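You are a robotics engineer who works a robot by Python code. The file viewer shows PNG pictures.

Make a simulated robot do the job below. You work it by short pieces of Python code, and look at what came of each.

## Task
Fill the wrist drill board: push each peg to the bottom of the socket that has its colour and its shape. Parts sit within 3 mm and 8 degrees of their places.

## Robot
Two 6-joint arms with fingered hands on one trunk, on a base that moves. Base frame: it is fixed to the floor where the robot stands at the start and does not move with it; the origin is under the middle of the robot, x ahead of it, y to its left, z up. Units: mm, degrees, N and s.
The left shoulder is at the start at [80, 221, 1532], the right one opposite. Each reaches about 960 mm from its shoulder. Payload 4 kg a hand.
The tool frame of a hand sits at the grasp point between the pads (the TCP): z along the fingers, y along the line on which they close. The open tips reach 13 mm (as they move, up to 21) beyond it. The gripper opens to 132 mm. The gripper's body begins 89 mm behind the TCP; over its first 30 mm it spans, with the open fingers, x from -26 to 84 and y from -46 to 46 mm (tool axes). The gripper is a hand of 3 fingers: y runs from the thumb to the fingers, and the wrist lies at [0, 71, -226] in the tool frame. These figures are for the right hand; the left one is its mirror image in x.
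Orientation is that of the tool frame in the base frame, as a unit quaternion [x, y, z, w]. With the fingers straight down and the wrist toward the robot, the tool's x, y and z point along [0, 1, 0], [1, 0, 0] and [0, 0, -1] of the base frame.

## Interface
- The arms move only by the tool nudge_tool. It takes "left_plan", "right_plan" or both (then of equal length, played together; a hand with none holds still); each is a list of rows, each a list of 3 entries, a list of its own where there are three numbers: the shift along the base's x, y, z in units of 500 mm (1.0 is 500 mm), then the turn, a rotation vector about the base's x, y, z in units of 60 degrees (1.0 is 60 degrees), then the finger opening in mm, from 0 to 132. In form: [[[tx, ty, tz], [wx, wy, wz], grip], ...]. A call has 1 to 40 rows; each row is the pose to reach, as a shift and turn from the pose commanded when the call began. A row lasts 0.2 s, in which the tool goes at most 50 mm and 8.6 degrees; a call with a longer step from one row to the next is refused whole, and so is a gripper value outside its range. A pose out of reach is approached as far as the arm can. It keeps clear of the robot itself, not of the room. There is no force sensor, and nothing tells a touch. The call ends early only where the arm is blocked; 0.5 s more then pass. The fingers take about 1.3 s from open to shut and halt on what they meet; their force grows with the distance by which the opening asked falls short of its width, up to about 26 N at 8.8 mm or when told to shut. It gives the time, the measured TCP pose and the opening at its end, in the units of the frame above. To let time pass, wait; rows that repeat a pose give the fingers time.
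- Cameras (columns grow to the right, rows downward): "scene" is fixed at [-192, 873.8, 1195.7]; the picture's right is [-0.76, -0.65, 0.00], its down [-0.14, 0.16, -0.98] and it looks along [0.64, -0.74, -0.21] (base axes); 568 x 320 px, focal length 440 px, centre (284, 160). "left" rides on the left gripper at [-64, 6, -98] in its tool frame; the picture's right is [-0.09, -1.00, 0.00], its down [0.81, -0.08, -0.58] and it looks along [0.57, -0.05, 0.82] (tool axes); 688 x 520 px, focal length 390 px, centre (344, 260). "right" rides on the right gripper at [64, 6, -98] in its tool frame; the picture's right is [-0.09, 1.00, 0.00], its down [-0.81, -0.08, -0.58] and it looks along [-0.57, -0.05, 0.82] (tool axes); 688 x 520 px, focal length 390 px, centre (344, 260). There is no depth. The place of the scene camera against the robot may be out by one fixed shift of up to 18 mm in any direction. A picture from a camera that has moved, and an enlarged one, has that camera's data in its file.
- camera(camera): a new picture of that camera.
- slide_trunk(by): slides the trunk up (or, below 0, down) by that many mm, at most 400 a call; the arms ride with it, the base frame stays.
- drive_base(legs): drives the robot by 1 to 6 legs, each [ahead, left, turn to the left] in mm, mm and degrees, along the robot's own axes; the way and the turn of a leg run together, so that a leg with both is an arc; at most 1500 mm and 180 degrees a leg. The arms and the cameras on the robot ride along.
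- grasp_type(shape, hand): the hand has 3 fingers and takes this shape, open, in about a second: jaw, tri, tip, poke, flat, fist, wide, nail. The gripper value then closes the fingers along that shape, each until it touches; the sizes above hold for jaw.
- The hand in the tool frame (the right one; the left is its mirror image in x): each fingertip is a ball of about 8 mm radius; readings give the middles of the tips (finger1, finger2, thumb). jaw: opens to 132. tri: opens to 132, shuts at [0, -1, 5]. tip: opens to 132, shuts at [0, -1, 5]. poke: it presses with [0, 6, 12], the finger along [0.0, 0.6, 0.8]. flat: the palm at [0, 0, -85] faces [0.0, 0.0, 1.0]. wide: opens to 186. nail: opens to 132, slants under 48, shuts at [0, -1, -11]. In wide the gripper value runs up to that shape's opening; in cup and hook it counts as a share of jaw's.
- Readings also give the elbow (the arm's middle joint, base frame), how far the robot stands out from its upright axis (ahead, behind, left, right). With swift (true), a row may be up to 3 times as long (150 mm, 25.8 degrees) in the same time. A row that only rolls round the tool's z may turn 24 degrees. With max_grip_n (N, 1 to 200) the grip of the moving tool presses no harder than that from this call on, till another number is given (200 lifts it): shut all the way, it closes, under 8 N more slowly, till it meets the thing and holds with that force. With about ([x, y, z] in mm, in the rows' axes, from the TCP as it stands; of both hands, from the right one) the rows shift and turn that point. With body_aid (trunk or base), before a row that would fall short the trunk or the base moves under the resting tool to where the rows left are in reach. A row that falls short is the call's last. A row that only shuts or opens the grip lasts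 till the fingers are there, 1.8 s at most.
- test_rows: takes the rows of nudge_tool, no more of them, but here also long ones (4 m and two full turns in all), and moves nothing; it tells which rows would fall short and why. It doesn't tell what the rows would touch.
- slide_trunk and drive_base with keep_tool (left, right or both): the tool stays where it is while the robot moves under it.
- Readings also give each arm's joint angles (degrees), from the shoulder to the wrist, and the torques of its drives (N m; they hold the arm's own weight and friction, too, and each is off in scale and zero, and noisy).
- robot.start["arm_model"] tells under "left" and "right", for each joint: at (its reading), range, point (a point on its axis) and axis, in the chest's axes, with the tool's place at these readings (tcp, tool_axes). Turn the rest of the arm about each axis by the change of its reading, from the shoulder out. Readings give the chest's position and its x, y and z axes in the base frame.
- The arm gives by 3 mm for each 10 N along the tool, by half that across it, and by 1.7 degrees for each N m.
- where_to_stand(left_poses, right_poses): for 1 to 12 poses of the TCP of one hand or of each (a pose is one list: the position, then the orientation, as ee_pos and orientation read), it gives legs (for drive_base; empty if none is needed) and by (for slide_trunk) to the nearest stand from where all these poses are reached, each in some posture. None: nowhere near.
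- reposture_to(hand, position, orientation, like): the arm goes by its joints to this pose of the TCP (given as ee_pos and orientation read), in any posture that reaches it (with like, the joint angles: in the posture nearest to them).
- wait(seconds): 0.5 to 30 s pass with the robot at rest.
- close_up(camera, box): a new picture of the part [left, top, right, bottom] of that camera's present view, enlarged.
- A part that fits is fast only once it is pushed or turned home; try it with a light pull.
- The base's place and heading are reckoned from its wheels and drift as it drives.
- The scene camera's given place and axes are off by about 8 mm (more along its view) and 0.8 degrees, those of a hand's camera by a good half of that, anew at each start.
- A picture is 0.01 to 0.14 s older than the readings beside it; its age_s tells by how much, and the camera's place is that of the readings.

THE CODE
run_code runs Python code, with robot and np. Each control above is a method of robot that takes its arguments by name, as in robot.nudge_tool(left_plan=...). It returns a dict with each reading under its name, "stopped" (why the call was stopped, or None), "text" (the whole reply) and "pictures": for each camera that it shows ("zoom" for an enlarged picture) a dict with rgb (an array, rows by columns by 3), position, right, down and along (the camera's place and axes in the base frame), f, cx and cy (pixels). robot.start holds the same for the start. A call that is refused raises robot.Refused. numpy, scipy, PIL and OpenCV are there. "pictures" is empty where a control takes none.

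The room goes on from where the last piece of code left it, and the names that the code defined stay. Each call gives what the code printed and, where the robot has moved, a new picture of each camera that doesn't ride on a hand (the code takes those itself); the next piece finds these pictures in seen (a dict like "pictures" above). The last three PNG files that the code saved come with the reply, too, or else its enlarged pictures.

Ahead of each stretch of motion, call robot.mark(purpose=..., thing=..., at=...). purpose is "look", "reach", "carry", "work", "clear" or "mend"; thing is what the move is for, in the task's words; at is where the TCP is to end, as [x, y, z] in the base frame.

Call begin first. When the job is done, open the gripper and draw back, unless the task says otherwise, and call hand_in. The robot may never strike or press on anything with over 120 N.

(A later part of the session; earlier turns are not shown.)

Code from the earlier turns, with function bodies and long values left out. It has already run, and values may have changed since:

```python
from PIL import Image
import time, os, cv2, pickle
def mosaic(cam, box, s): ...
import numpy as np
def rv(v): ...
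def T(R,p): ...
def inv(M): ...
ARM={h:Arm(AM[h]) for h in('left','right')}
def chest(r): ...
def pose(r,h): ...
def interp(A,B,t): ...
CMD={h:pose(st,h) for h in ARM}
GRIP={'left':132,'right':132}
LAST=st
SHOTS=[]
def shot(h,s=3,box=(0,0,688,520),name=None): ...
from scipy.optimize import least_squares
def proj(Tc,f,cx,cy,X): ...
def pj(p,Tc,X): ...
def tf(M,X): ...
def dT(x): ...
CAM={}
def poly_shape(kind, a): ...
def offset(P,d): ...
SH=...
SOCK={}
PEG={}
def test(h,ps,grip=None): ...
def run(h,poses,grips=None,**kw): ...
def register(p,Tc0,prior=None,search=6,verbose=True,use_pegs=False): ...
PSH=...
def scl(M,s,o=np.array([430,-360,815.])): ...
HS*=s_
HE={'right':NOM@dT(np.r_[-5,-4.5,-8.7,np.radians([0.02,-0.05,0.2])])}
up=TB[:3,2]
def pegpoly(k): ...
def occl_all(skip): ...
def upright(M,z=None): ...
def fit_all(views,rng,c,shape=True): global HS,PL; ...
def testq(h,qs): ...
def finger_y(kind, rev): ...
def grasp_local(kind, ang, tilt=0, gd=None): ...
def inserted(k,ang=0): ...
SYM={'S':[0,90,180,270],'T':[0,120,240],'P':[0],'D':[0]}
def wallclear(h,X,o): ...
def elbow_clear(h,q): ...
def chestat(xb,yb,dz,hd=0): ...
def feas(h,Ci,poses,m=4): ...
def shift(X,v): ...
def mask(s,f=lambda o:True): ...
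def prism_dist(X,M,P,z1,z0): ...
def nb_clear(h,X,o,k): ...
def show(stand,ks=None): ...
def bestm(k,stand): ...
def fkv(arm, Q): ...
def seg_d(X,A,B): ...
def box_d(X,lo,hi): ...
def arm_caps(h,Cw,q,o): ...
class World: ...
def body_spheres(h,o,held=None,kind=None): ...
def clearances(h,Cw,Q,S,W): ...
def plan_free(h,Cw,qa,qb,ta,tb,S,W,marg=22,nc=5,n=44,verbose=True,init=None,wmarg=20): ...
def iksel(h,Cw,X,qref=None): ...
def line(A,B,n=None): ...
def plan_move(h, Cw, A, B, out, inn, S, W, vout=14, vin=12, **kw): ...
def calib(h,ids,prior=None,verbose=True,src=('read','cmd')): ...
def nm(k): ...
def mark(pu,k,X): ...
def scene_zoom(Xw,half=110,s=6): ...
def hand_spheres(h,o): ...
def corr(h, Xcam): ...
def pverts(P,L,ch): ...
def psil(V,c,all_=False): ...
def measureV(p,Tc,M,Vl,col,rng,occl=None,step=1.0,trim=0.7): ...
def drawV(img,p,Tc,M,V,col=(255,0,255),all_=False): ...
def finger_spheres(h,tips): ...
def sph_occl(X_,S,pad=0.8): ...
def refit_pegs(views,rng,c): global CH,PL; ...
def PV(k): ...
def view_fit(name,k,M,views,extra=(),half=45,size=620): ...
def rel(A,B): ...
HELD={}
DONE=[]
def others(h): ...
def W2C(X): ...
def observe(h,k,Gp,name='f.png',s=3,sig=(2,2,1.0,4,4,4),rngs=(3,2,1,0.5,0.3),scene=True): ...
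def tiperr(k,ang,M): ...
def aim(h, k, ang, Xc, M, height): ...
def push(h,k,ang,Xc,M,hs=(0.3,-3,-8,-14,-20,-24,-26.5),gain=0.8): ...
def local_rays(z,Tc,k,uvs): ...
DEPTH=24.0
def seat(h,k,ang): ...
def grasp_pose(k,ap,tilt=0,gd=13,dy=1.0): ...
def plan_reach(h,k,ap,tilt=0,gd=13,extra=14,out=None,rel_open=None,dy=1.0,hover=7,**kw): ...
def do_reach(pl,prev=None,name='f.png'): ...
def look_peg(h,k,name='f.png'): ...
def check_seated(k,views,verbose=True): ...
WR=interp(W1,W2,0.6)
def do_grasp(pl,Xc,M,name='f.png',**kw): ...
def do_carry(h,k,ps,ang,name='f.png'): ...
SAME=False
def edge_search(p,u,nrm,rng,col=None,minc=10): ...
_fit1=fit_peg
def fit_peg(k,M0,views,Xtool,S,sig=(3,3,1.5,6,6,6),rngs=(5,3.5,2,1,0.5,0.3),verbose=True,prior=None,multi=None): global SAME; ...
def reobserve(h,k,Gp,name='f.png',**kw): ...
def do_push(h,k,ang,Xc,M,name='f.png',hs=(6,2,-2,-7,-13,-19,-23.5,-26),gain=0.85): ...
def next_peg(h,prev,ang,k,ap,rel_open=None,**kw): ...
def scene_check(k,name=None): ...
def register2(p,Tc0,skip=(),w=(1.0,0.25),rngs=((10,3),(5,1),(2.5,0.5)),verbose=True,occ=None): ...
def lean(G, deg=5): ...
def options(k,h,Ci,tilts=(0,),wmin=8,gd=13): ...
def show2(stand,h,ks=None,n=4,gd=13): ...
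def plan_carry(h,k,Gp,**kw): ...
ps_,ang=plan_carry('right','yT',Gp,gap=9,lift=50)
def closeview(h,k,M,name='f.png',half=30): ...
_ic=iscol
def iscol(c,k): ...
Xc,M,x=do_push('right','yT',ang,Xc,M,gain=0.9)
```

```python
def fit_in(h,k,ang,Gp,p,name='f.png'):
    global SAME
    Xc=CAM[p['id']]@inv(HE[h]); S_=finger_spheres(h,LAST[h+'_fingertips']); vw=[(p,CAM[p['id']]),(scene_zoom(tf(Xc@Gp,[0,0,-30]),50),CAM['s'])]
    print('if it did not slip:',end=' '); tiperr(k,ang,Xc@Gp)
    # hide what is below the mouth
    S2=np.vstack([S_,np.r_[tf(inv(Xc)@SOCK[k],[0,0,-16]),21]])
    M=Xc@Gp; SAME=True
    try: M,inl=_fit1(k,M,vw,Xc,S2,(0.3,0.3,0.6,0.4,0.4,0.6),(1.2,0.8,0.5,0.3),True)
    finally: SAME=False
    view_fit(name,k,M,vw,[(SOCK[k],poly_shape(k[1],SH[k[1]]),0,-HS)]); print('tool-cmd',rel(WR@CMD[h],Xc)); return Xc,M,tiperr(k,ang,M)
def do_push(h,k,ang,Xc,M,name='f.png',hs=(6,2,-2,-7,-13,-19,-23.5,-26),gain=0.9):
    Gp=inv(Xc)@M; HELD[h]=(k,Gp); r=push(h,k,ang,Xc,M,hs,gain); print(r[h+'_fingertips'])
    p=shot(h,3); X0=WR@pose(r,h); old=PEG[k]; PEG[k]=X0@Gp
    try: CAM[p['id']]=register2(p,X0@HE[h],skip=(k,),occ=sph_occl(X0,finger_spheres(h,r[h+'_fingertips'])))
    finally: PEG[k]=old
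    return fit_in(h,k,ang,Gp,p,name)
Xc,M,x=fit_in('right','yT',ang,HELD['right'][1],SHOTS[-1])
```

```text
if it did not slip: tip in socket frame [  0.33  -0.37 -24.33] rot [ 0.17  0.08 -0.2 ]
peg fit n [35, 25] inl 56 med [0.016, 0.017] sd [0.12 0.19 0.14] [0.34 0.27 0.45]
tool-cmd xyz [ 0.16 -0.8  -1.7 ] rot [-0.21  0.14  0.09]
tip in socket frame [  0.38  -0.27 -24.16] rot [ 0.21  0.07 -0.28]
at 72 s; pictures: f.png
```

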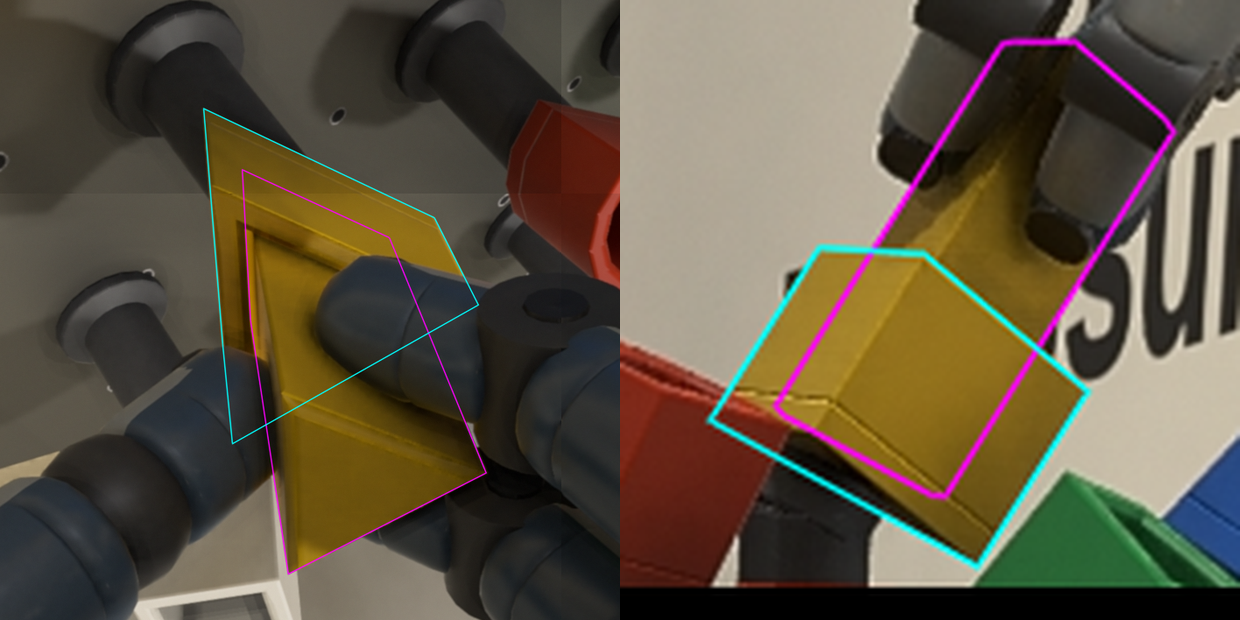

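```python
pl=next_peg('right','yT',ang,'bS',270,extra=12)
print([x[:3,3].round().tolist() for x in pl['ps']])
```

```text
{'near': 7, 'near_mid': 22, 'wall': 34, 'far': 106, 'col': 133, 'lim': 16, 'q6': -56, 'len': 529, 'zmax': 968, 'cost': 538}
rows 19 every row is in reach open 30.3 nb {'wT': np.float64(4.9)} wall 33.5 q [ -21.   11.   69.  -28.  -49. -133.]
[[457.0, -536.0, 896.0], [455.0, -540.0, 902.0], [452.0, -546.0, 912.0], [447.0, -554.0, 927.0], [454.0, -547.0, 948.0], [467.0, -523.0, 964.0], [478.0, -484.0, 969.0], [486.0, -441.0, 966.0], [494.0, -398.0, 962.0], [504.0, -356.0, 958.0], [513.0, -313.0, 954.0], [522.0, -271.0, 950.0], [531.0, -229.0, 945.0], [539.0, -187.0, 936.0], [547.0, -149.0, 925.0], [552.0, -119.0, 915.0], [556.0, -97.0, 907.0], [558.0, -81.0, 897.0], [558.0, -78.0, 887.0], [558.0, -78.0, 882.0]]
at 72 s; pictures: scene
```

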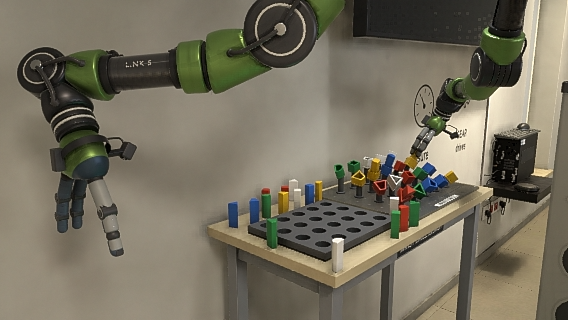

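```python
Xc,M=do_reach(pl,'yT','g.png'); scene_check('yT')
Image.fromarray(SHOTS[-1]['rgb']).resize((1032,780)).save('a.png')
```

```text
t 73.7 err [0.7 0.3 0.2] [0.27 0.2  0.18] open 19.4 q [53.3, 16.8, 0.0, 66.2, 19.3, -63.6, -155.3] chest [4.0, -0.9, 1532.2]
t 78.2 err [ 0.4 -1.2  1. ] [-0.01  0.27 -0.01] open 28.1 q [-20.9, 9.2, 0.0, 77.4, -25.6, -54.4, -137.8] chest [3.3, 2.0, 1530.4]
reg 22 dots 0 n 468 med 0.48 shift [0.16 0.2  0.3 ] [ 0.07 -0.14 -0.14] sd [0.09 0.11 0.07]
peg fit n [198] inl 197 med [0.024] sd [0.02 0.08 0.12] [0.09 0.04 0.15]
tool-cmd xyz [ 0.91 -0.76 -0.76] rot [-0.08  0.15 -0.03] | peg moved xyz [-0.06  0.83  0.66] rot [0.07 0.09 0.25]
seated yT inl 117 top offset [ 0.23  1.1  -0.21] [-0.7 -0.3  0.2]
at 78 s; pictures: scene, g.png, a.png
```

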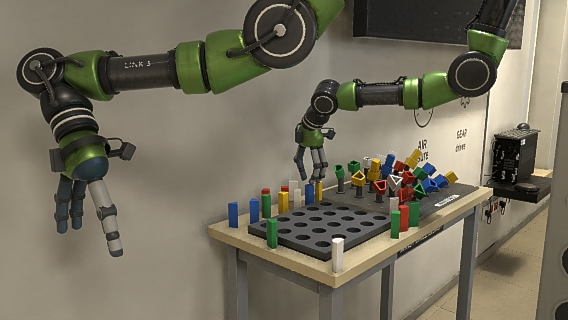

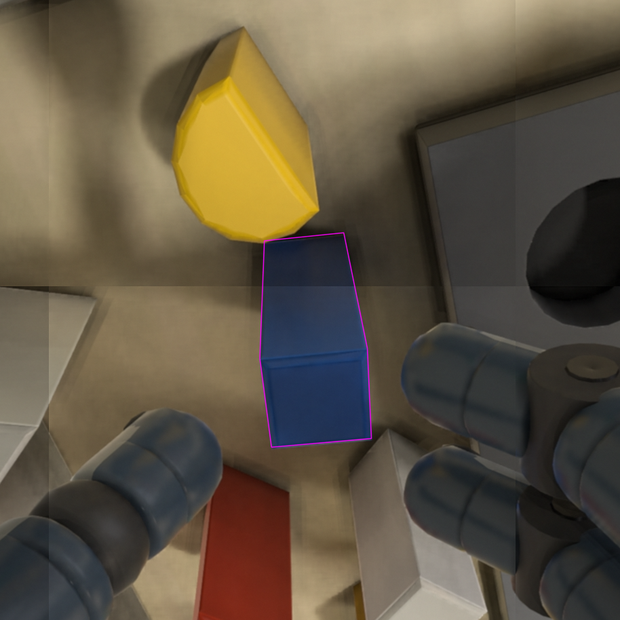

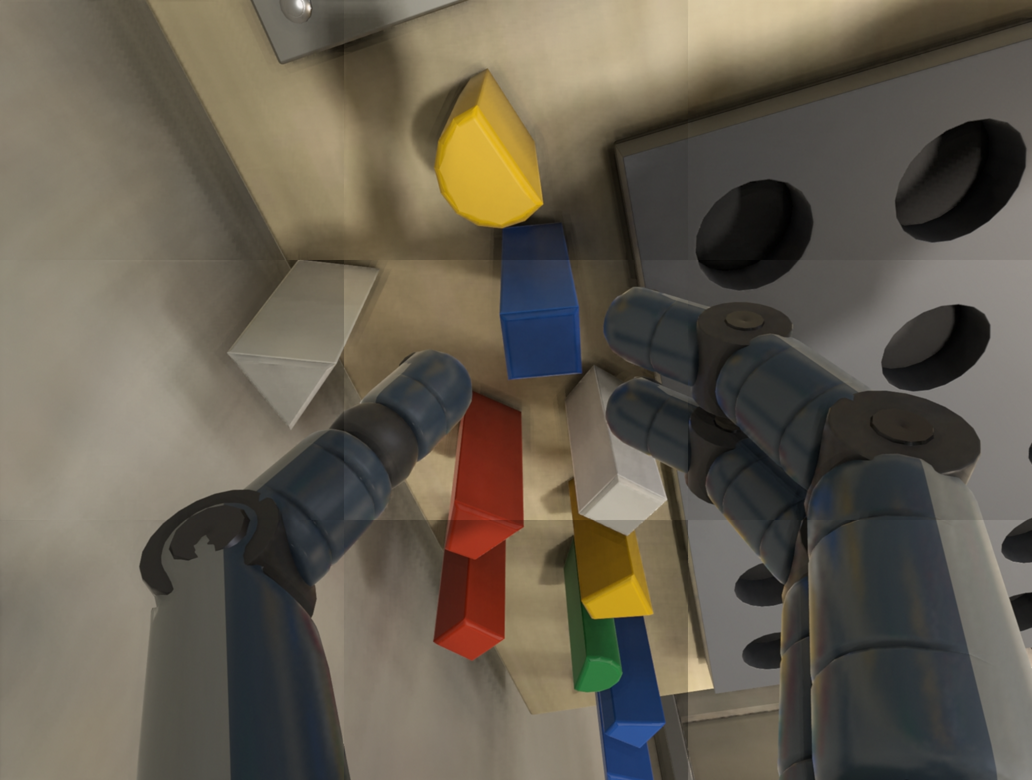

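```python
PEGSTART=pickle.load(open('model0.pkl','rb'))['PEG']
PSH0={k:v.copy() for k,v in PSH.items()}
def grow(d):
    for k in 'STPD':
        P=offset(poly_shape(k,PSH0[k]),d)
        PSH[k]={'S':np.array([P[2,0]]),'T':np.array([-P[0,1]]),'P':np.array([P[1,0],P[2,0],P[2,1]]) if k=='P' else None,'D':np.r_[P[1,0],-P[1,1],P[2:6].ravel()] if k=='D' else None}[k] if k!='T' else np.array([-P[0,1]])
p=SHOTS[22]; X0=WR@pose(p['read'],'right'); S_=finger_spheres('right',p['read']['right_fingertips'])
for d in(0,0.05,0.1,0.15):
    grow(d); Tc=register2(p,X0@HE['right'],occ=sph_occl(X0,S_))
    for k in('bS','yD','wT','wS'):
        Mk,_=fit_peg(k,PEG[k],[(p,Tc)],Tc@inv(HE['right']),S_,(1,1,1,0.1,0.1,2),(2,1,0.5,0.3),verbose=False); print('   ',d,k,(Mk[:3,3]-PEG[k][:3,3]).round(2))
grow(0)
```

```text
reg 22 dots 0 n 468 med 0.48 shift [0.16 0.2  0.3 ] [ 0.07 -0.14 -0.14] sd [0.09 0.11 0.07]
    0 bS [-0.14 -0.91  0.81]
    0 yD [-0.16 -0.39  1.18]
    0 wT [ 0.42  0.5  -0.78]
    0 wS [ 0.16 -0.76  0.68]
reg 22 dots 0 n 464 med 0.44 shift [0.26 0.38 0.2 ] [ 0.11 -0.15 -0.15] sd [0.08 0.11 0.07]
    0.05 bS [-0.1  -0.51  0.25]
    0.05 yD [-0.14 -0.26  0.81]
    0.05 wT [-0.19 -0.11  0.55]
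    0.05 wS [ 0.06 -0.59  0.53]
reg 22 dots 0 n 463 med 0.49 shift [0.3  0.69 0.  ] [ 0.2  -0.16 -0.15] sd [0.08 0.1  0.06]
    0.1 bS [-0.06 -0.21 -0.13]
    0.1 yD [-0.11 -0.19  0.57]
    0.1 wT [0.18 0.16 0.02]
    0.1 wS [-0.01 -0.51  0.49]
reg 22 dots 0 n 458 med 0.57 shift [ 0.14  0.91 -0.03] [ 0.25 -0.11 -0.13] sd [0.09 0.11 0.06]
    0.15 bS [ 0.04  0.14 -0.62]
    0.15 yD [-0.01 -0.04  0.17]
    0.15 wT [ 0.6   0.53 -0.87]
    0.15 wS [ 0.01 -0.1   0.17]
at 78 s; pictures: none, as the robot has not moved
```

```python
grow(0.08); PL=61.8
for k in DONE: pass
CAM[22]=register2(p,X0@HE['right'],occ=sph_occl(X0,S_)); Xc=CAM[22]@inv(HE['right'])
M,_=fit_peg('bS',PEG['bS'],[(p,CAM[22])],Xc,S_,(1,1,0.3,0.1,0.1,2),(2,1,0.5,0.3))
Gp=do_grasp(pl,Xc,M)
ps_,ang=plan_carry('right','bS',Gp,gap=9,lift=66)
print([x[:3,3].round().tolist() for x in ps_])
```

```text
reg 22 dots 0 n 476 med 0.49 shift [0.31 0.6  0.05] [ 0.17 -0.17 -0.16] sd [0.08 0.1  0.06]
peg fit n [210] inl 209 med [0.027] sd [0.02 0.08 0.12] [0.07 0.04 0.15]
t 80.7 err [1.5 0.1 1.7] [-0.06  0.22 -0.25] open 12.3 q [-21.0, 10.3, 0.0, 70.2, -27.9, -48.6, -133.9] chest [3.5, 2.0, 1530.4]
[[12.0, 17.6, 5.8], [-12.3, 7.7, 3.3], [0.2, -11.1, 1.3]]
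reg 23 dots 0 n 221 med 0.43 shift [ 0.57 -0.78  0.6 ] [-0.02 -0.01 -0.13] sd [0.07 0.14 0.05]
starts [(np.int64(198), 0.0), (np.int64(197), 0.0), (np.int64(197), 0.0), (np.int64(197), 0.0), (np.int64(196), 0.0), (np.int64(84), 5.6), (np.int64(82), 4.1)]
peg fit n [152, 73] inl 197 med [0.031, 0.033] sd [0.02 0.1  0.09] [0.2  0.05 0.17]
tool-cmd xyz [-0.2  -0.85 -0.79] rot [-0.12  0.1   0.16] | slip xyz [3.55 3.09 1.74] rot [-2.85  8.45 14.09]
  option 90 q [  72.  -14.   93.   19.  -63. -130.] margin 29 wall 312
  option 180 q [ 79. -16.  90.  72. -64. 115.] margin 21 wall 303
{'near': 5, 'near_mid': 22, 'wall': 37, 'far': 178, 'col': 16, 'lim': 29, 'q6': -59, 'len': 505, 'zmax': 959, 'cost': 778}
ang 90 rows 23 every row is in reach
  at the bottom, near: {}
[[558.0, -78.0, 856.0], [558.0, -78.0, 870.0], [558.0, -78.0, 888.0], [558.0, -78.0, 905.0], [554.0, -83.0, 924.0], [538.0, -102.0, 935.0], [515.0, -130.0, 944.0], [489.0, -162.0, 953.0], [464.0, -194.0, 958.0], [442.0, -224.0, 959.0], [422.0, -254.0, 957.0], [405.0, -281.0, 954.0], [390.0, -305.0, 950.0], [376.0, -326.0, 947.0], [362.0, -346.0, 943.0], [345.0, -366.0, 941.0], [325.0, -386.0, 939.0], [305.0, -406.0, 934.0], [287.0, -428.0, 924.0], [275.0, -445.0, 912.0], [270.0, -457.0, 900.0], [275.0, -457.0, 892.0], [279.0, -456.0, 888.0]]
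at 81 s; pictures: scene, f.png
```

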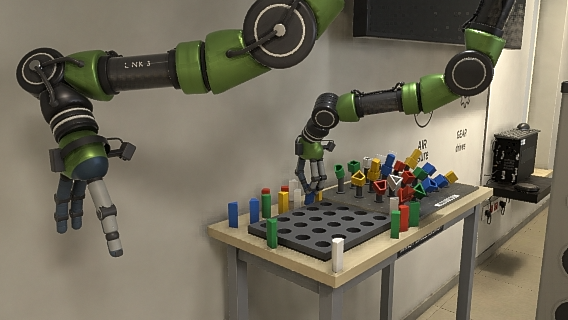

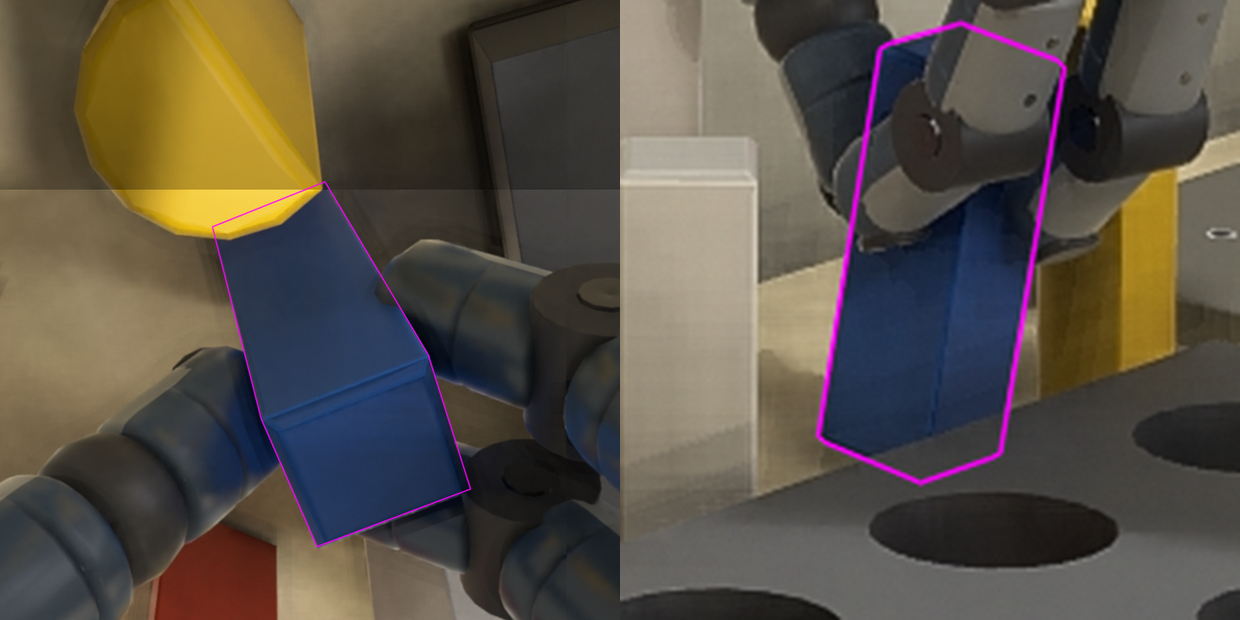

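```python
Xc,M,x=do_carry('right','bS',ps_,ang)
```

```text
t 86.0 err [0.8 0.5 1.8] [ 0.17  0.16 -0.04] open 11.7 q [76.6, -14.7, 0.0, 97.9, 19.7, -68.8, -133.1] chest [2.1, 1.3, 1532.1]
[[12.0, 16.2, 4.9], [-12.3, 7.7, 3.3], [0.2, -11.1, 1.3]]
reg 24 dots 10 n 882 med 0.44 shift [-0.96 -0.54  0.3 ] [-0.02  0.01 -0.04] sd [0.04 0.04 0.03]
starts [(np.int64(317), 0.0), (np.int64(316), 0.0), (np.int64(316), 0.0), (np.int64(316), 0.0), (np.int64(316), 0.0), (np.int64(315), 0.0), (np.int64(271), 0.5)]
peg fit n [188, 158] inl 319 med [0.043, 0.035] sd [0.02 0.05 0.03] [0.07 0.04 0.16]
tool-cmd xyz [-0.68  0.79  0.1 ] rot [0.01 0.11 0.16] | slip xyz [-0.55  0.27 -0.  ] rot [ 1.48 -1.08  1.77]
tip in socket frame [0.89 0.65 8.99] rot [ 1.62 -1.09  1.62]
at 86 s; pictures: scene, f.png
```

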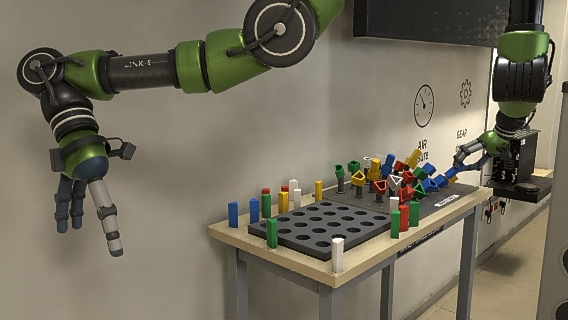

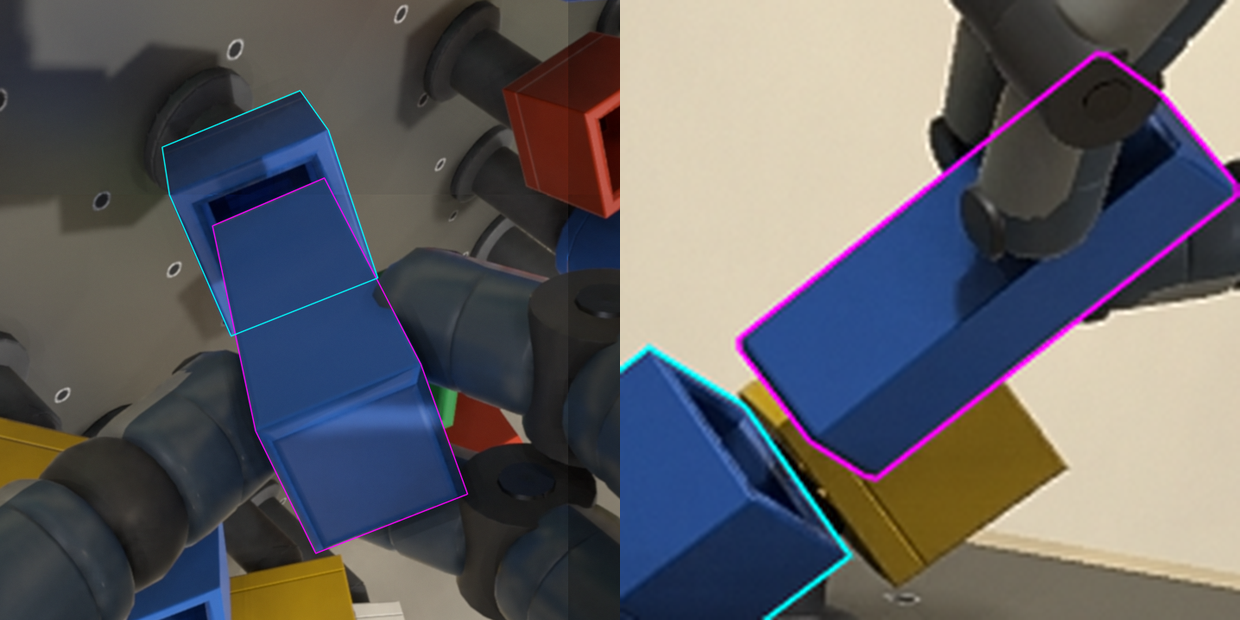

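```python
Xc,M,x=do_push('right','bS',ang,Xc,M)
```

```text
t 87.9 err [-0.8 -1.3  3.2] [-0.01  0.09  0.19] open 10.7 q [72.2, -14.6, 0.0, 93.5, 19.2, -62.4, -128.3] chest [1.6, 1.5, 1532.2]
[[11.9, 14.8, 5.0], [-12.3, 7.7, 3.3], [0.1, -12.6, 2.3]]
reg 25 dots 7 n 743 med 0.41 shift [-0.54 -0.79  0.27] [-0.06 -0.06 -0.04] sd [0.03 0.04 0.03]
if it did not slip: tip in socket frame [ -0.9   -0.24 -23.59] rot [ 0.15 -0.08  0.42]
peg fit n [85, 79] inl 130 med [0.058, 0.035] sd [0.03 0.07 0.06] [0.18 0.11 0.22]
tool-cmd xyz [-1.14  0.3  -2.41] rot [ 0.06  0.13 -0.09]
tip in socket frame [ -0.52  -0.31 -23.5 ] rot [-0.41 -0.47  0.64]
at 88 s; pictures: scene, f.png
```

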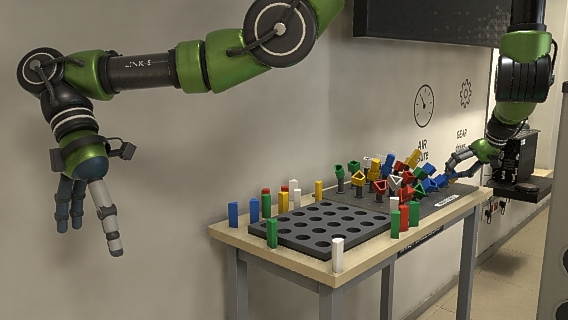

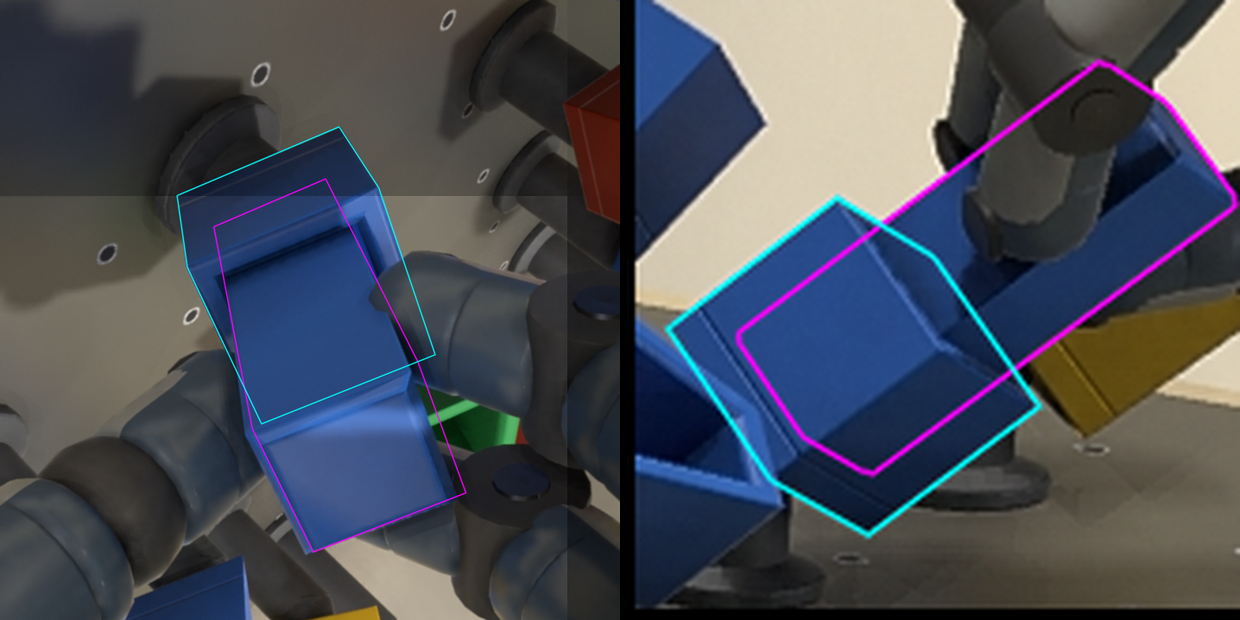

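```python
def fit_in(h,k,ang,Gp,p,name='f.png'):
    global SAME
    Xc=CAM[p['id']]@inv(HE[h]); S_=finger_spheres(h,LAST[h+'_fingertips']); vw=[(p,CAM[p['id']]),(scene_zoom(tf(Xc@Gp,[0,0,-30]),50),CAM['s'])]
    print('if it did not slip:',end=' '); x0=tiperr(k,ang,Xc@Gp)
    S2=np.vstack([S_,np.r_[tf(inv(Xc)@SOCK[k],[0,0,-16]),21]]); SAME=True; outs=[]
    B=SOCK[k]@T(rv([0,0,np.radians(ang)]),[0,0,max(x0[2],-24)])
    starts=[Xc@Gp]+[B@T(rv(np.radians([a,b,0])),[0,0,0])@T(np.eye(3),[0,0,PL]) for a,b in((0,0),(1.5,0),(-1.5,0),(0,1.5),(0,-1.5))]
    try:
        for M in starts: outs.append(_fit1(k,M,vw,Xc,S2,(0.3,0.3,0.6,0.4,0.4,0.6),(1.2,0.8,0.5,0.3),False))
    finally: SAME=False
    outs.sort(key=lambda a:-a[1]); M=outs[0][0]; print('inliers/depth',[(int(o[1]),round(float(tf(inv(SOCK[k])@o[0],[0,0,-PL])[2]),1)) for o in outs])
    view_fit(name,k,M,vw,[(SOCK[k],poly_shape(k[1],SH[k[1]]),0,-HS)]); print('tool-cmd',rel(WR@CMD[h],Xc)); return Xc,M,tiperr(k,ang,M)
Xc,M,x=fit_in('right','bS',ang,HELD['right'][1],SHOTS[-1])
```

```text
if it did not slip: tip in socket frame [ -0.9   -0.24 -23.59] rot [ 0.15 -0.08  0.42]
inliers/depth [(169, -23.4), (131, -23.5), (115, -23.4), (114, -23.4), (97, -23.6), (86, -23.2)]
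tool-cmd xyz [-1.14  0.3  -2.41] rot [ 0.06  0.13 -0.09]
tip in socket frame [  0.3   -0.13 -23.42] rot [ 0.11 -2.22  0.35]
at 88 s; pictures: f.png
```

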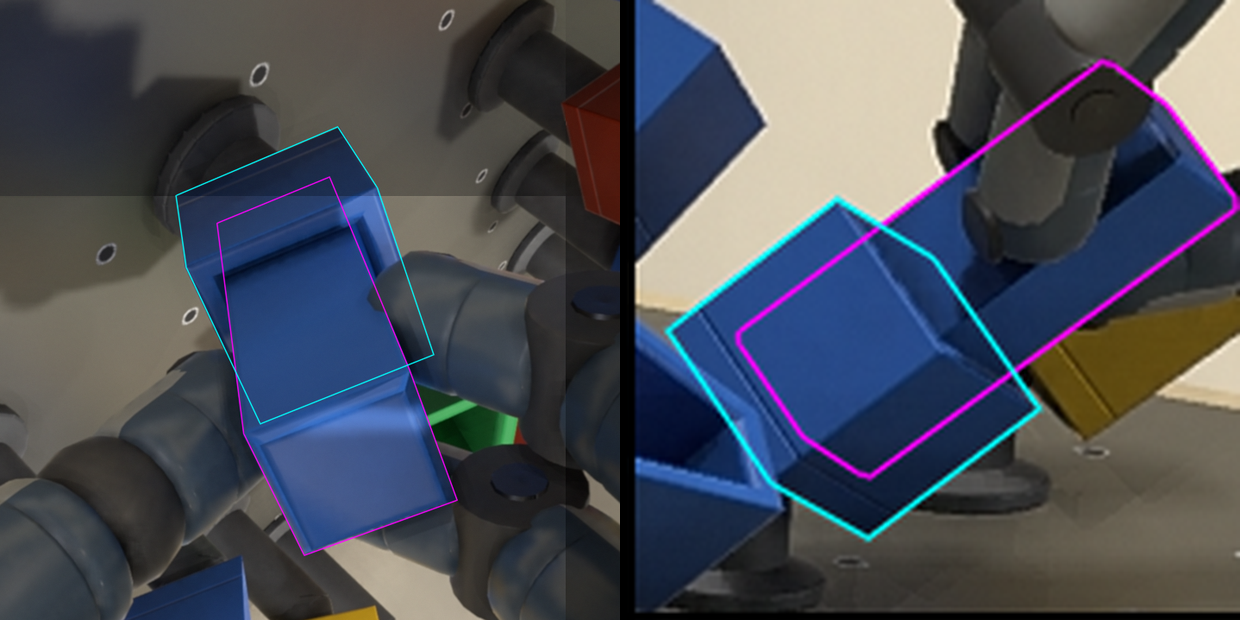

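```python
pl=next_peg('right','bS',ang,'wS',90,rel_open=31,extra=11,dy=-0.7,gd=12)
print([x[:3,3].round().tolist() for x in pl['ps']])
Xc,M=do_reach(pl,'bS','g.png'); scene_check('bS','s.png')
```

```text
{'near': 7, 'near_mid': 22, 'wall': 44, 'far': 132, 'col': 62, 'lim': 21, 'q6': -67, 'len': 606, 'zmax': 963, 'cost': 785}
rows 21 every row is in reach open 31 nb {'yP': np.float64(2.8)} wall 59.6 q [-31.  23.  52. -42. -73. -86.]
[[302.0, -447.0, 863.0], [296.0, -449.0, 869.0], [288.0, -452.0, 878.0], [277.0, -456.0, 890.0], [279.0, -459.0, 912.0], [298.0, -451.0, 934.0], [325.0, -425.0, 947.0], [354.0, -393.0, 952.0], [383.0, -362.0, 957.0], [412.0, -330.0, 962.0], [441.0, -298.0, 963.0], [470.0, -267.0, 961.0], [498.0, -235.0, 955.0], [522.0, -200.0, 948.0], [537.0, -159.0, 946.0], [543.0, -117.0, 943.0], [547.0, -79.0, 934.0], [549.0, -50.0, 923.0], [549.0, -29.0, 911.0], [549.0, -17.0, 897.0], [550.0, -15.0, 887.0], [550.0, -15.0, 882.0]]
t 89.3 err [ 0.9 -0.4  0.8] [-0.01  0.09  0.19] open 31.4 q [72.0, -14.7, 0.0, 93.3, 19.3, -62.2, -128.2] chest [2.2, 1.3, 1532.1]
t 94.0 err [ 0.5 -0.6  0. ] [-0.1   0.1  -0.18] open 31.8 q [-31.5, 19.6, 0.0, 63.0, -40.5, -79.5, -91.1] chest [3.9, 3.0, 1530.5]
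reg 26 dots 0 n 478 med 0.47 shift [ 0.57  0.68 -1.  ] [ 0.32  0.03 -0.03] sd [0.08 0.11 0.04]
peg fit n [224] inl 223 med [0.019] sd [0.02 0.08 0.12] [0.06 0.04 0.14]
tool-cmd xyz [ 0.53 -0.09 -0.84] rot [-0.01  0.45  0.14] | peg moved xyz [-0.02 -0.07  0.51] rot [0.03 0.04 0.11]
seated bS inl 124 top offset [-1.11  1.78  0.43] [-1.9 -1.3  1.6]
at 94 s; pictures: scene, g.png, s.png
```

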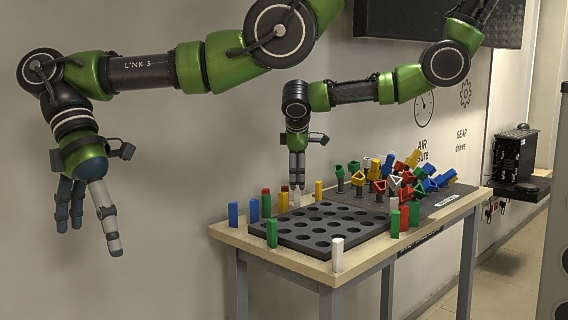

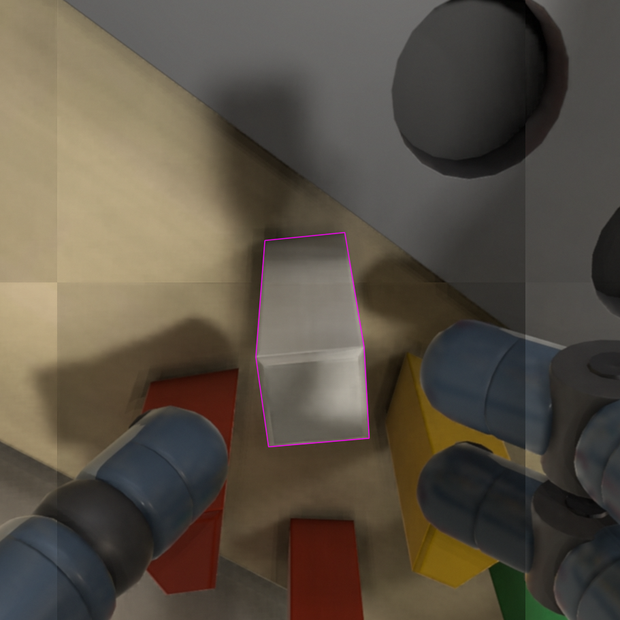

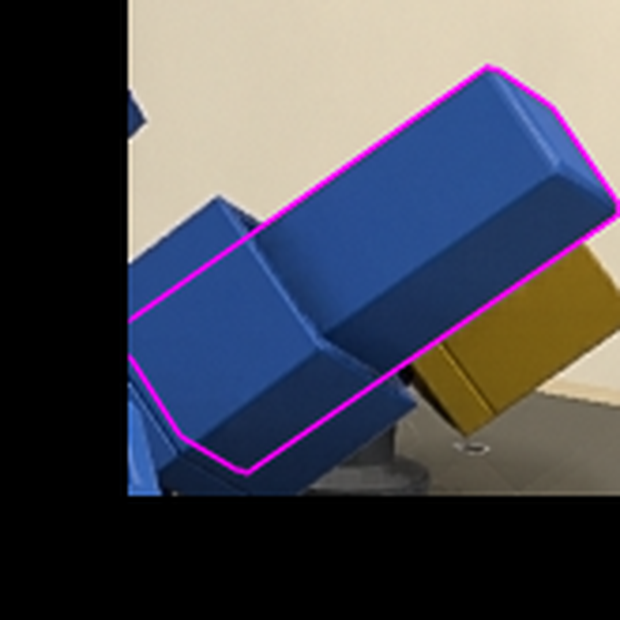

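```python
def do_grasp(pl,Xc,M,name='f.png',o=None,**kw):
    h,k=pl['h'],pl['k']; ap,tilt,gd,dy=pl['args']; G,rev,w=grasp_local(k[1],ap,tilt,gd); X=M@G@T(np.eye(3),[0,-dy,0])
    Xg=corr(h,W2C(Xc))(W2C(X)); A=CMD[h]; upc=inv(WR)[:3,:3]@up; dz=(A[:3,3]-Xg[:3,3])@upc
    ps=[shift(interp(shift(A,-upc*dz),Xg,min(1,t*4)),upc*dz*(1-t)) for t in(0.18,0.45,0.75,0.94,1.0)]
    mark('reach',k,Xg); r=run(h,ps+[Xg],[o or GRIP[h]]*len(ps)+[0],**kw); print(r[h+'_fingertips'])
    Gp=inv(X)@M
    Xc,M=observe(h,k,Gp,name,sig=(3,3,1.5,6,6,8),rngs=(5,3.5,2,1,0.5,0.3)); Gp=inv(Xc)@M; HELD[h]=(k,Gp); return Gp
Gp=do_grasp(pl,Xc,M,o=27.5)
ps_,ang=plan_carry('right','wS',Gp,gap=9,lift=66)
print([x[:3,3].round().tolist() for x in ps_])
```

```text
t 96.9 err [ 2.2 -0.1  0.2] [-0.32  0.13 -0.43] open 13.3 q [-31.4, 21.7, 0.0, 53.9, -41.6, -73.9, -86.2] chest [3.8, 3.1, 1530.5]
[[12.5, 17.2, 5.8], [-11.7, 9.7, 2.7], [0.0, -11.2, 1.9]]
reg 27 dots 0 n 224 med 0.94 shift [2.16 0.07 1.19] [ 0.42 -0.52  0.15] sd [0.14 0.14 0.07]
starts [(np.int64(76), 0.0), (np.int64(73), 0.2), (np.int64(69), 3.2), (np.int64(65), 2.7), (np.int64(54), 10.4), (np.int64(54), 2.0), (np.int64(43), 4.6)]
peg fit n [49, 42] inl 73 med [0.018, 0.097] sd [0.13 0.38 0.33] [0.52 0.17 0.4 ]
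tool-cmd xyz [-1.77 -0.45  1.35] rot [0.46 0.75 0.85] | slip xyz [-4.57 -3.3   2.86] rot [ -1.99 -11.02   4.49]
Traceback (most recent call last):
  File "code73", line 10, in <module>
    ps_,ang=plan_carry('right','wS',Gp,gap=9,lift=66)
            ~~~~~~~~~~^^^^^^^^^^^^^^^^^^^^^^^^^^^^^^^
  File "code60", line 4, in plan_carry
    ps,a=_pc(h,k,Gp,**kw); Y=inserted(k,a)@inv(Gp)
         ~~~^^^^^^^^^^^^^
  File "code44", line 15, in plan_carry
    _,a,B=best
    ^^^^^
TypeError: cannot unpack non-iterable NoneType object
at 97 s; pictures: scene, f.png
```

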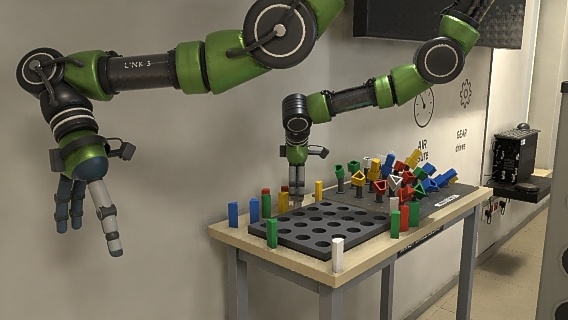

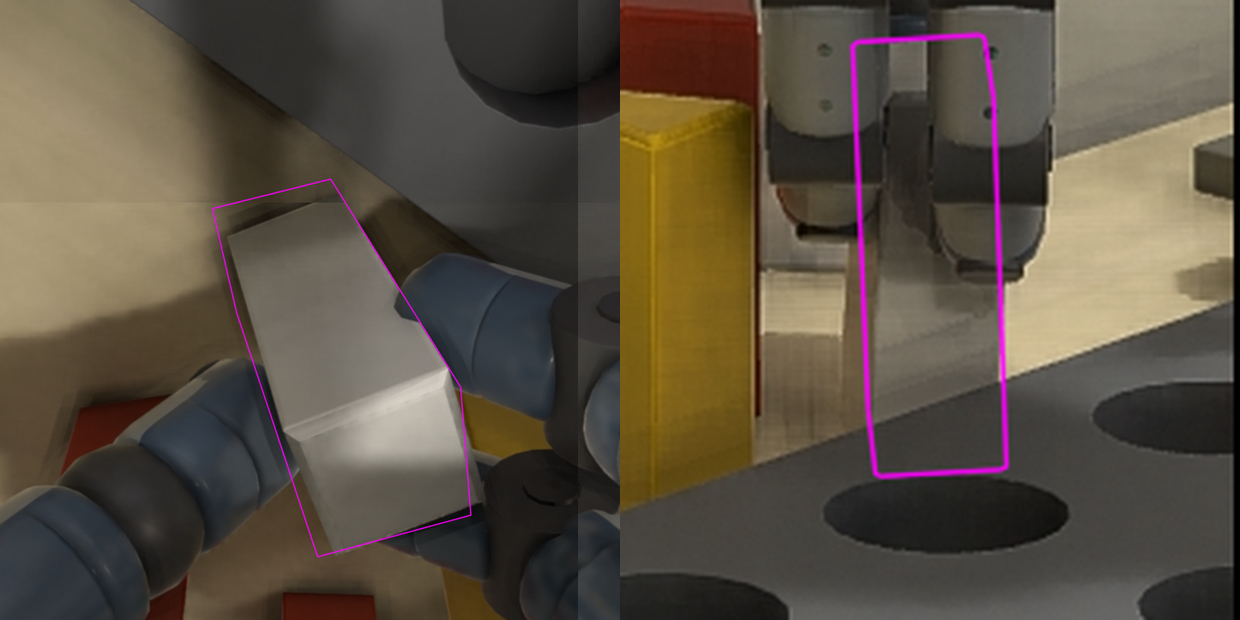

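```python
def clicks_pose(p,Tc,V,uv,M0):
    s=least_squares(lambda x:np.r_[(pj(p,Tc,tf(M0@dT(x),V))-uv).ravel(),x[:3]*0.3],np.zeros(6)); return M0@dT(s.x)
p=SHOTS[-1]; X0=WR@pose(LAST,'right'); S_=finger_spheres('right',LAST['right_fingertips'])
G0,_,_=grasp_local('S',90,0,12); Gb=inv(CAM[23]@inv(HE['right']))
GS_slip=inv(grasp_local('S',0,0,12)[0])
base=inv(G0); Cn=T(np.eye(3),[0,0,5])
g0=T(np.eye(3),[2,2,-1.5])@Cn@T(rv([np.radians(9),0,0])@rv([0,0,np.radians(-14)]),[0,0,0])@inv(Cn)@base
old=PEG['wS']; PEG['wS']=X0@g0; CAM[p['id']]=register2(p,X0@HE['right'],skip=('wS',),occ=sph_occl(X0,S_)); PEG['wS']=old
Xc,M=reobserve('right','wS',g0,sig=(3,3,1.5,6,6,8),rngs=(2,1,0.5,0.3)); print(rel(PEG['wS'],M))
for k in('yP','rP','rS','yD','wT'):
    sz=scene_zoom(tf(PEG[k],[0,0,-30]),45); Mk,inl=fit_peg(k,PEG[k],[(sz,CAM['s']),(p,CAM[p['id']])],Xc,S_,(1,1,0.3,1,1,2),(2,1,0.5,0.3),verbose=False); print(k,inl,rel(PEG[k],Mk))
Image.fromarray(p['rgb']).resize((1032,780)).save('a.png')
```

```text
reg 27 dots 0 n 224 med 0.94 shift [2.16 0.07 1.19] [ 0.42 -0.52  0.15] sd [0.14 0.14 0.07]
starts [(np.int64(118), 0.0), (np.int64(117), 0.0), (np.int64(80), 0.8), (np.int64(73), 2.8), (np.int64(73), 1.9), (np.int64(71), 3.1), (np.int64(64), 2.0)]
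peg fit n [126, 18] inl 112 med [0.074, 0.021] sd [0.04 0.13 0.15] [0.12 0.06 0.25]
slip xyz [-2.26 -1.68  3.14] rot [ 4.04  0.91 -1.3 ]
xyz [-6.91 -2.9   2.51] rot [ 2.55 -7.97 12.4 ]
yP 179 xyz [ 0.36  0.06 -0.19] rot [-0.22  0.05  2.88]
rP 94 xyz [-0.24 -0.13 -0.14] rot [ 0.56 -0.14 -0.58]
rS 251 xyz [ 0.47 -0.01 -0.49] rot [ 0.51 -0.25 -0.3 ]
yD 234 xyz [-1.49 -0.42  0.13] rot [ 0.33 -1.15  0.38]
wT 236 xyz [ 0.51 -0.36 -0.25] rot [-0.2   0.6  -1.58]
at 97 s; pictures: f.png, a.png
```

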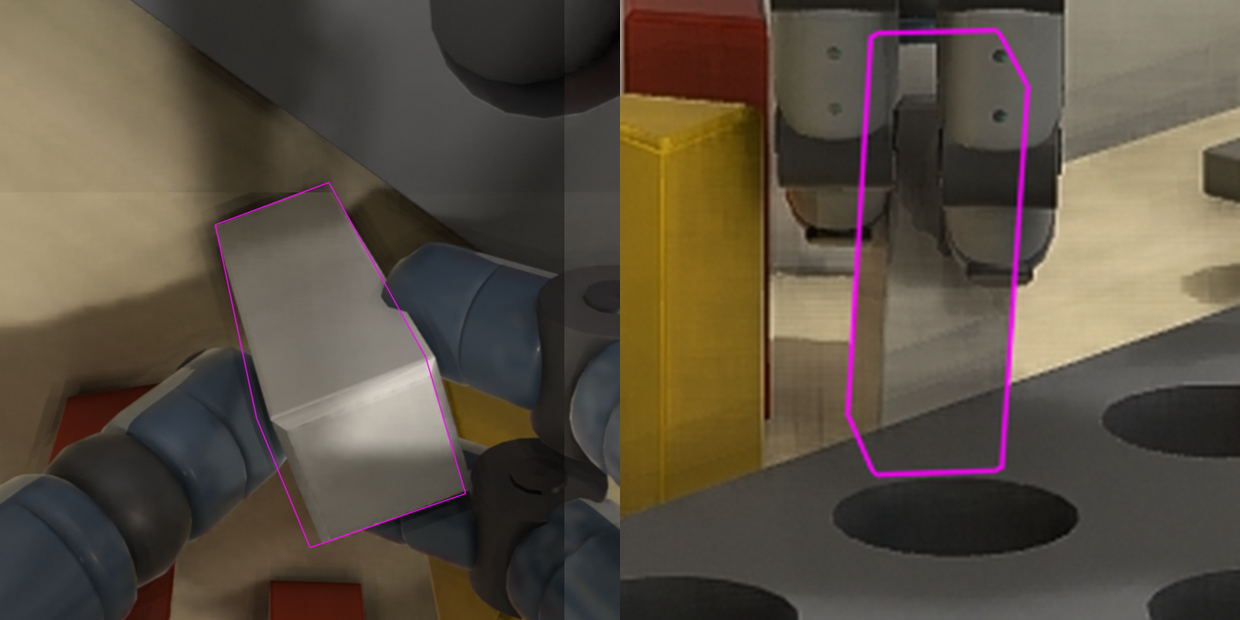

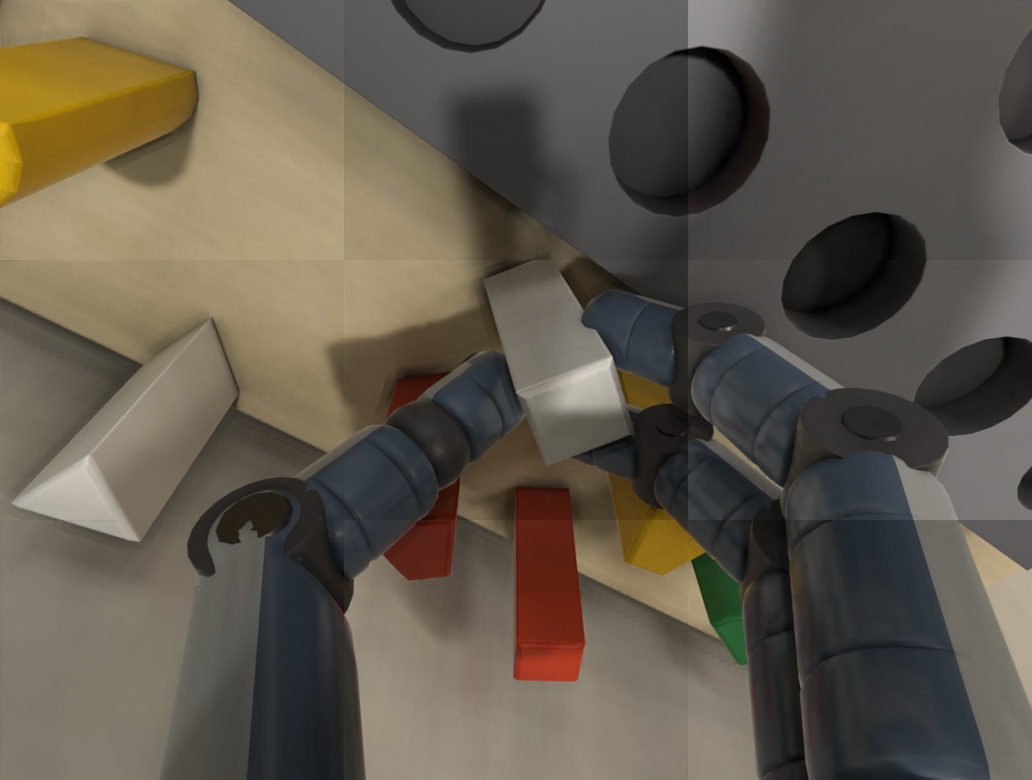

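```python
def pnp_clicks(k,p,uv,ring,M0):
    # match clicked corners to the nearest model corners of the given rings
    Tc=CAM[p['id']]; V=PV(k); n=len(V)//4; uv=np.array(uv,float); M=M0
    for it in range(3):
        U=pj(p,Tc,tf(M,V)); idx=[r*n+np.linalg.norm(U[r*n:(r+1)*n]-u,axis=1).argmin() for u,r in zip(uv,ring)]
        M=clicks_pose(p,Tc,V[idx],uv,M)
    print('click residual',np.abs(pj(p,Tc,tf(M,V[idx]))-uv).max().round(1)); return M
M1=pnp_clicks('wS',p,np.array([(485,280),(547,259),(521,393),(612,357),(549,463),(630,433)])*2,[2,2,1,1,1,1],M)
Xc=CAM[p['id']]@inv(HE['right']); SAME=True; M,_=_fit1('wS',M1,[(p,CAM[p['id']])],Xc,S_,(1,1,1,2,2,2),(0.8,0.5,0.3)); SAME=False
print(rel(PEG['wS'],M1),rel(PEG['wS'],M)); p6=closeview('right','wS',M,half=42)
Gp=inv(Xc)@M; HELD['right']=('wS',Gp); print(Gp.round(2))
ps_,ang=plan_carry('right','wS',Gp,gap=9,lift=66)
print([x[:3,3].round().tolist() for x in ps_])
```

```text
click residual 3.9
peg fit n [187] inl 183 med [0.02] sd [0.02 0.11 0.12] [0.09 0.04 0.16]
xyz [-8.59  1.99 -4.32] rot [  1.13 -10.26  11.43] xyz [-8.24 -1.58  0.61] rot [ 1.75 -9.49 12.83]
[[ -0.23  -0.97   0.05   3.96]
 [ -0.96   0.23   0.15   7.44]
 [ -0.16  -0.02  -0.99 -14.31]
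 [  0.     0.     0.     1.  ]]
  option 270 q [ 47.  42.  25.  52. -71. 110.] margin 23 wall 36
{'near': 5, 'near_mid': 22, 'wall': 20, 'far': 72, 'col': 208, 'lim': 7, 'q6': -78, 'len': 584, 'zmax': 971, 'cost': 4340}
ang 270 rows 45 right hand would fall short: row 14, 15, 16, 17, 18, 19, 20, 21, 22 (row 14: joint 6 at its end (1 is at the shoulder); short by 17.0 mm and 139.0 degrees; another posture of the arm reaches the last pose; with body_aid the robot looks for a place from which the rows are in reach)
  at the bottom, near: {}
[[550.0, -15.0, 858.0], [550.0, -15.0, 873.0], [550.0, -15.0, 891.0], [550.0, -15.0, 909.0], [552.0, -19.0, 923.0], [557.0, -26.0, 926.0], [561.0, -35.0, 927.0], [566.0, -45.0, 928.0], [570.0, -56.0, 928.0], [574.0, -68.0, 928.0], [577.0, -81.0, 928.0], [580.0, -95.0, 928.0], [582.0, -109.0, 928.0], [583.0, -124.0, 929.0], [585.0, -139.0, 931.0], [586.0, -155.0, 933.0], [587.0, -172.0, 935.0], [588.0, -189.0, 937.0], [589.0, -207.0, 939.0], [589.0, -226.0, 941.0], [589.0, -245.0, 941.0], [589.0, -264.0, 941.0], [589.0, -283.0, 941.0], [589.0, -302.0, 939.0], [588.0, -322.0, 936.0], [588.0, -341.0, 933.0], [587.0, -361.0, 931.0], [586.0, -380.0, 930.0], [584.0, -400.0, 930.0], [582.0, -419.0, 932.0], [579.0, -437.0, 936.0], [575.0, -454.0, 942.0], [570.0, -469.0, 949.0], [566.0, -483.0, 957.0], [561.0, -496.0, 963.0], [557.0, -507.0, 968.0], [553.0, -517.0, 971.0], [549.0, -527.0, 971.0], [546.0, -535.0, 970.0], [543.0, -543.0, 968.0], [540.0, -549.0, 965.0], [538.0, -554.0, 962.0], [535.0, -556.0, 956.0], [535.0, -552.0, 946.0], [535.0, -549.0, 941.0]]
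at 97 s; pictures: scene
```

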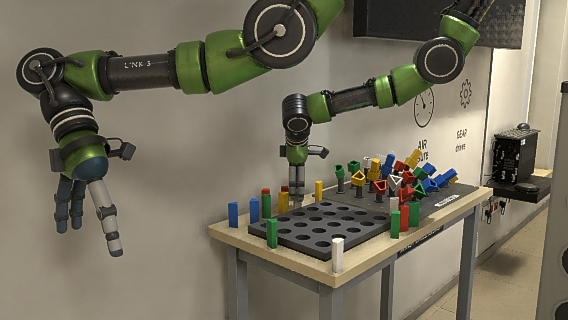

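```python
def explain(h,k,Gp,gap=9,Cw=None):
    Cw=WR@chest(LAST) if Cw is None else Cw; ax=SOCK[k][:3,2]
    for a in SYM[k[1]]:
        X=inserted(k,a)@inv(Gp)
        for Y in(X,shift(X,ax*(DEPTH+gap+10))):
            print(a,[np.degrees(q).round().tolist() for q in ARM[h].ik(inv(Cw)@Y,-25)],'wall',round(wallclear(h,Y,30)))
explain('right','wS',Gp)
```

```text
0 [] wall 33
0 [] wall 36
90 [] wall 19
90 [] wall 22
180 [] wall 44
180 [[44.0, 44.0, 31.0, 5.0, -68.0, -145.0], [44.0, 44.0, 31.0, -175.0, 68.0, 35.0]] wall 48
270 [[47.0, 42.0, 25.0, 52.0, -71.0, 110.0], [47.0, 42.0, 25.0, -128.0, 71.0, -70.0]] wall 36
270 [[-132.0, -74.0, 35.0, -116.0, -57.0, 83.0], [-132.0, -74.0, 35.0, 64.0, 57.0, -97.0], [48.0, 41.0, 35.0, 50.0, -78.0, 116.0], [48.0, 41.0, 35.0, -130.0, 78.0, -64.0]] wall 39
at 97 s; pictures: none, as the robot has not moved
```

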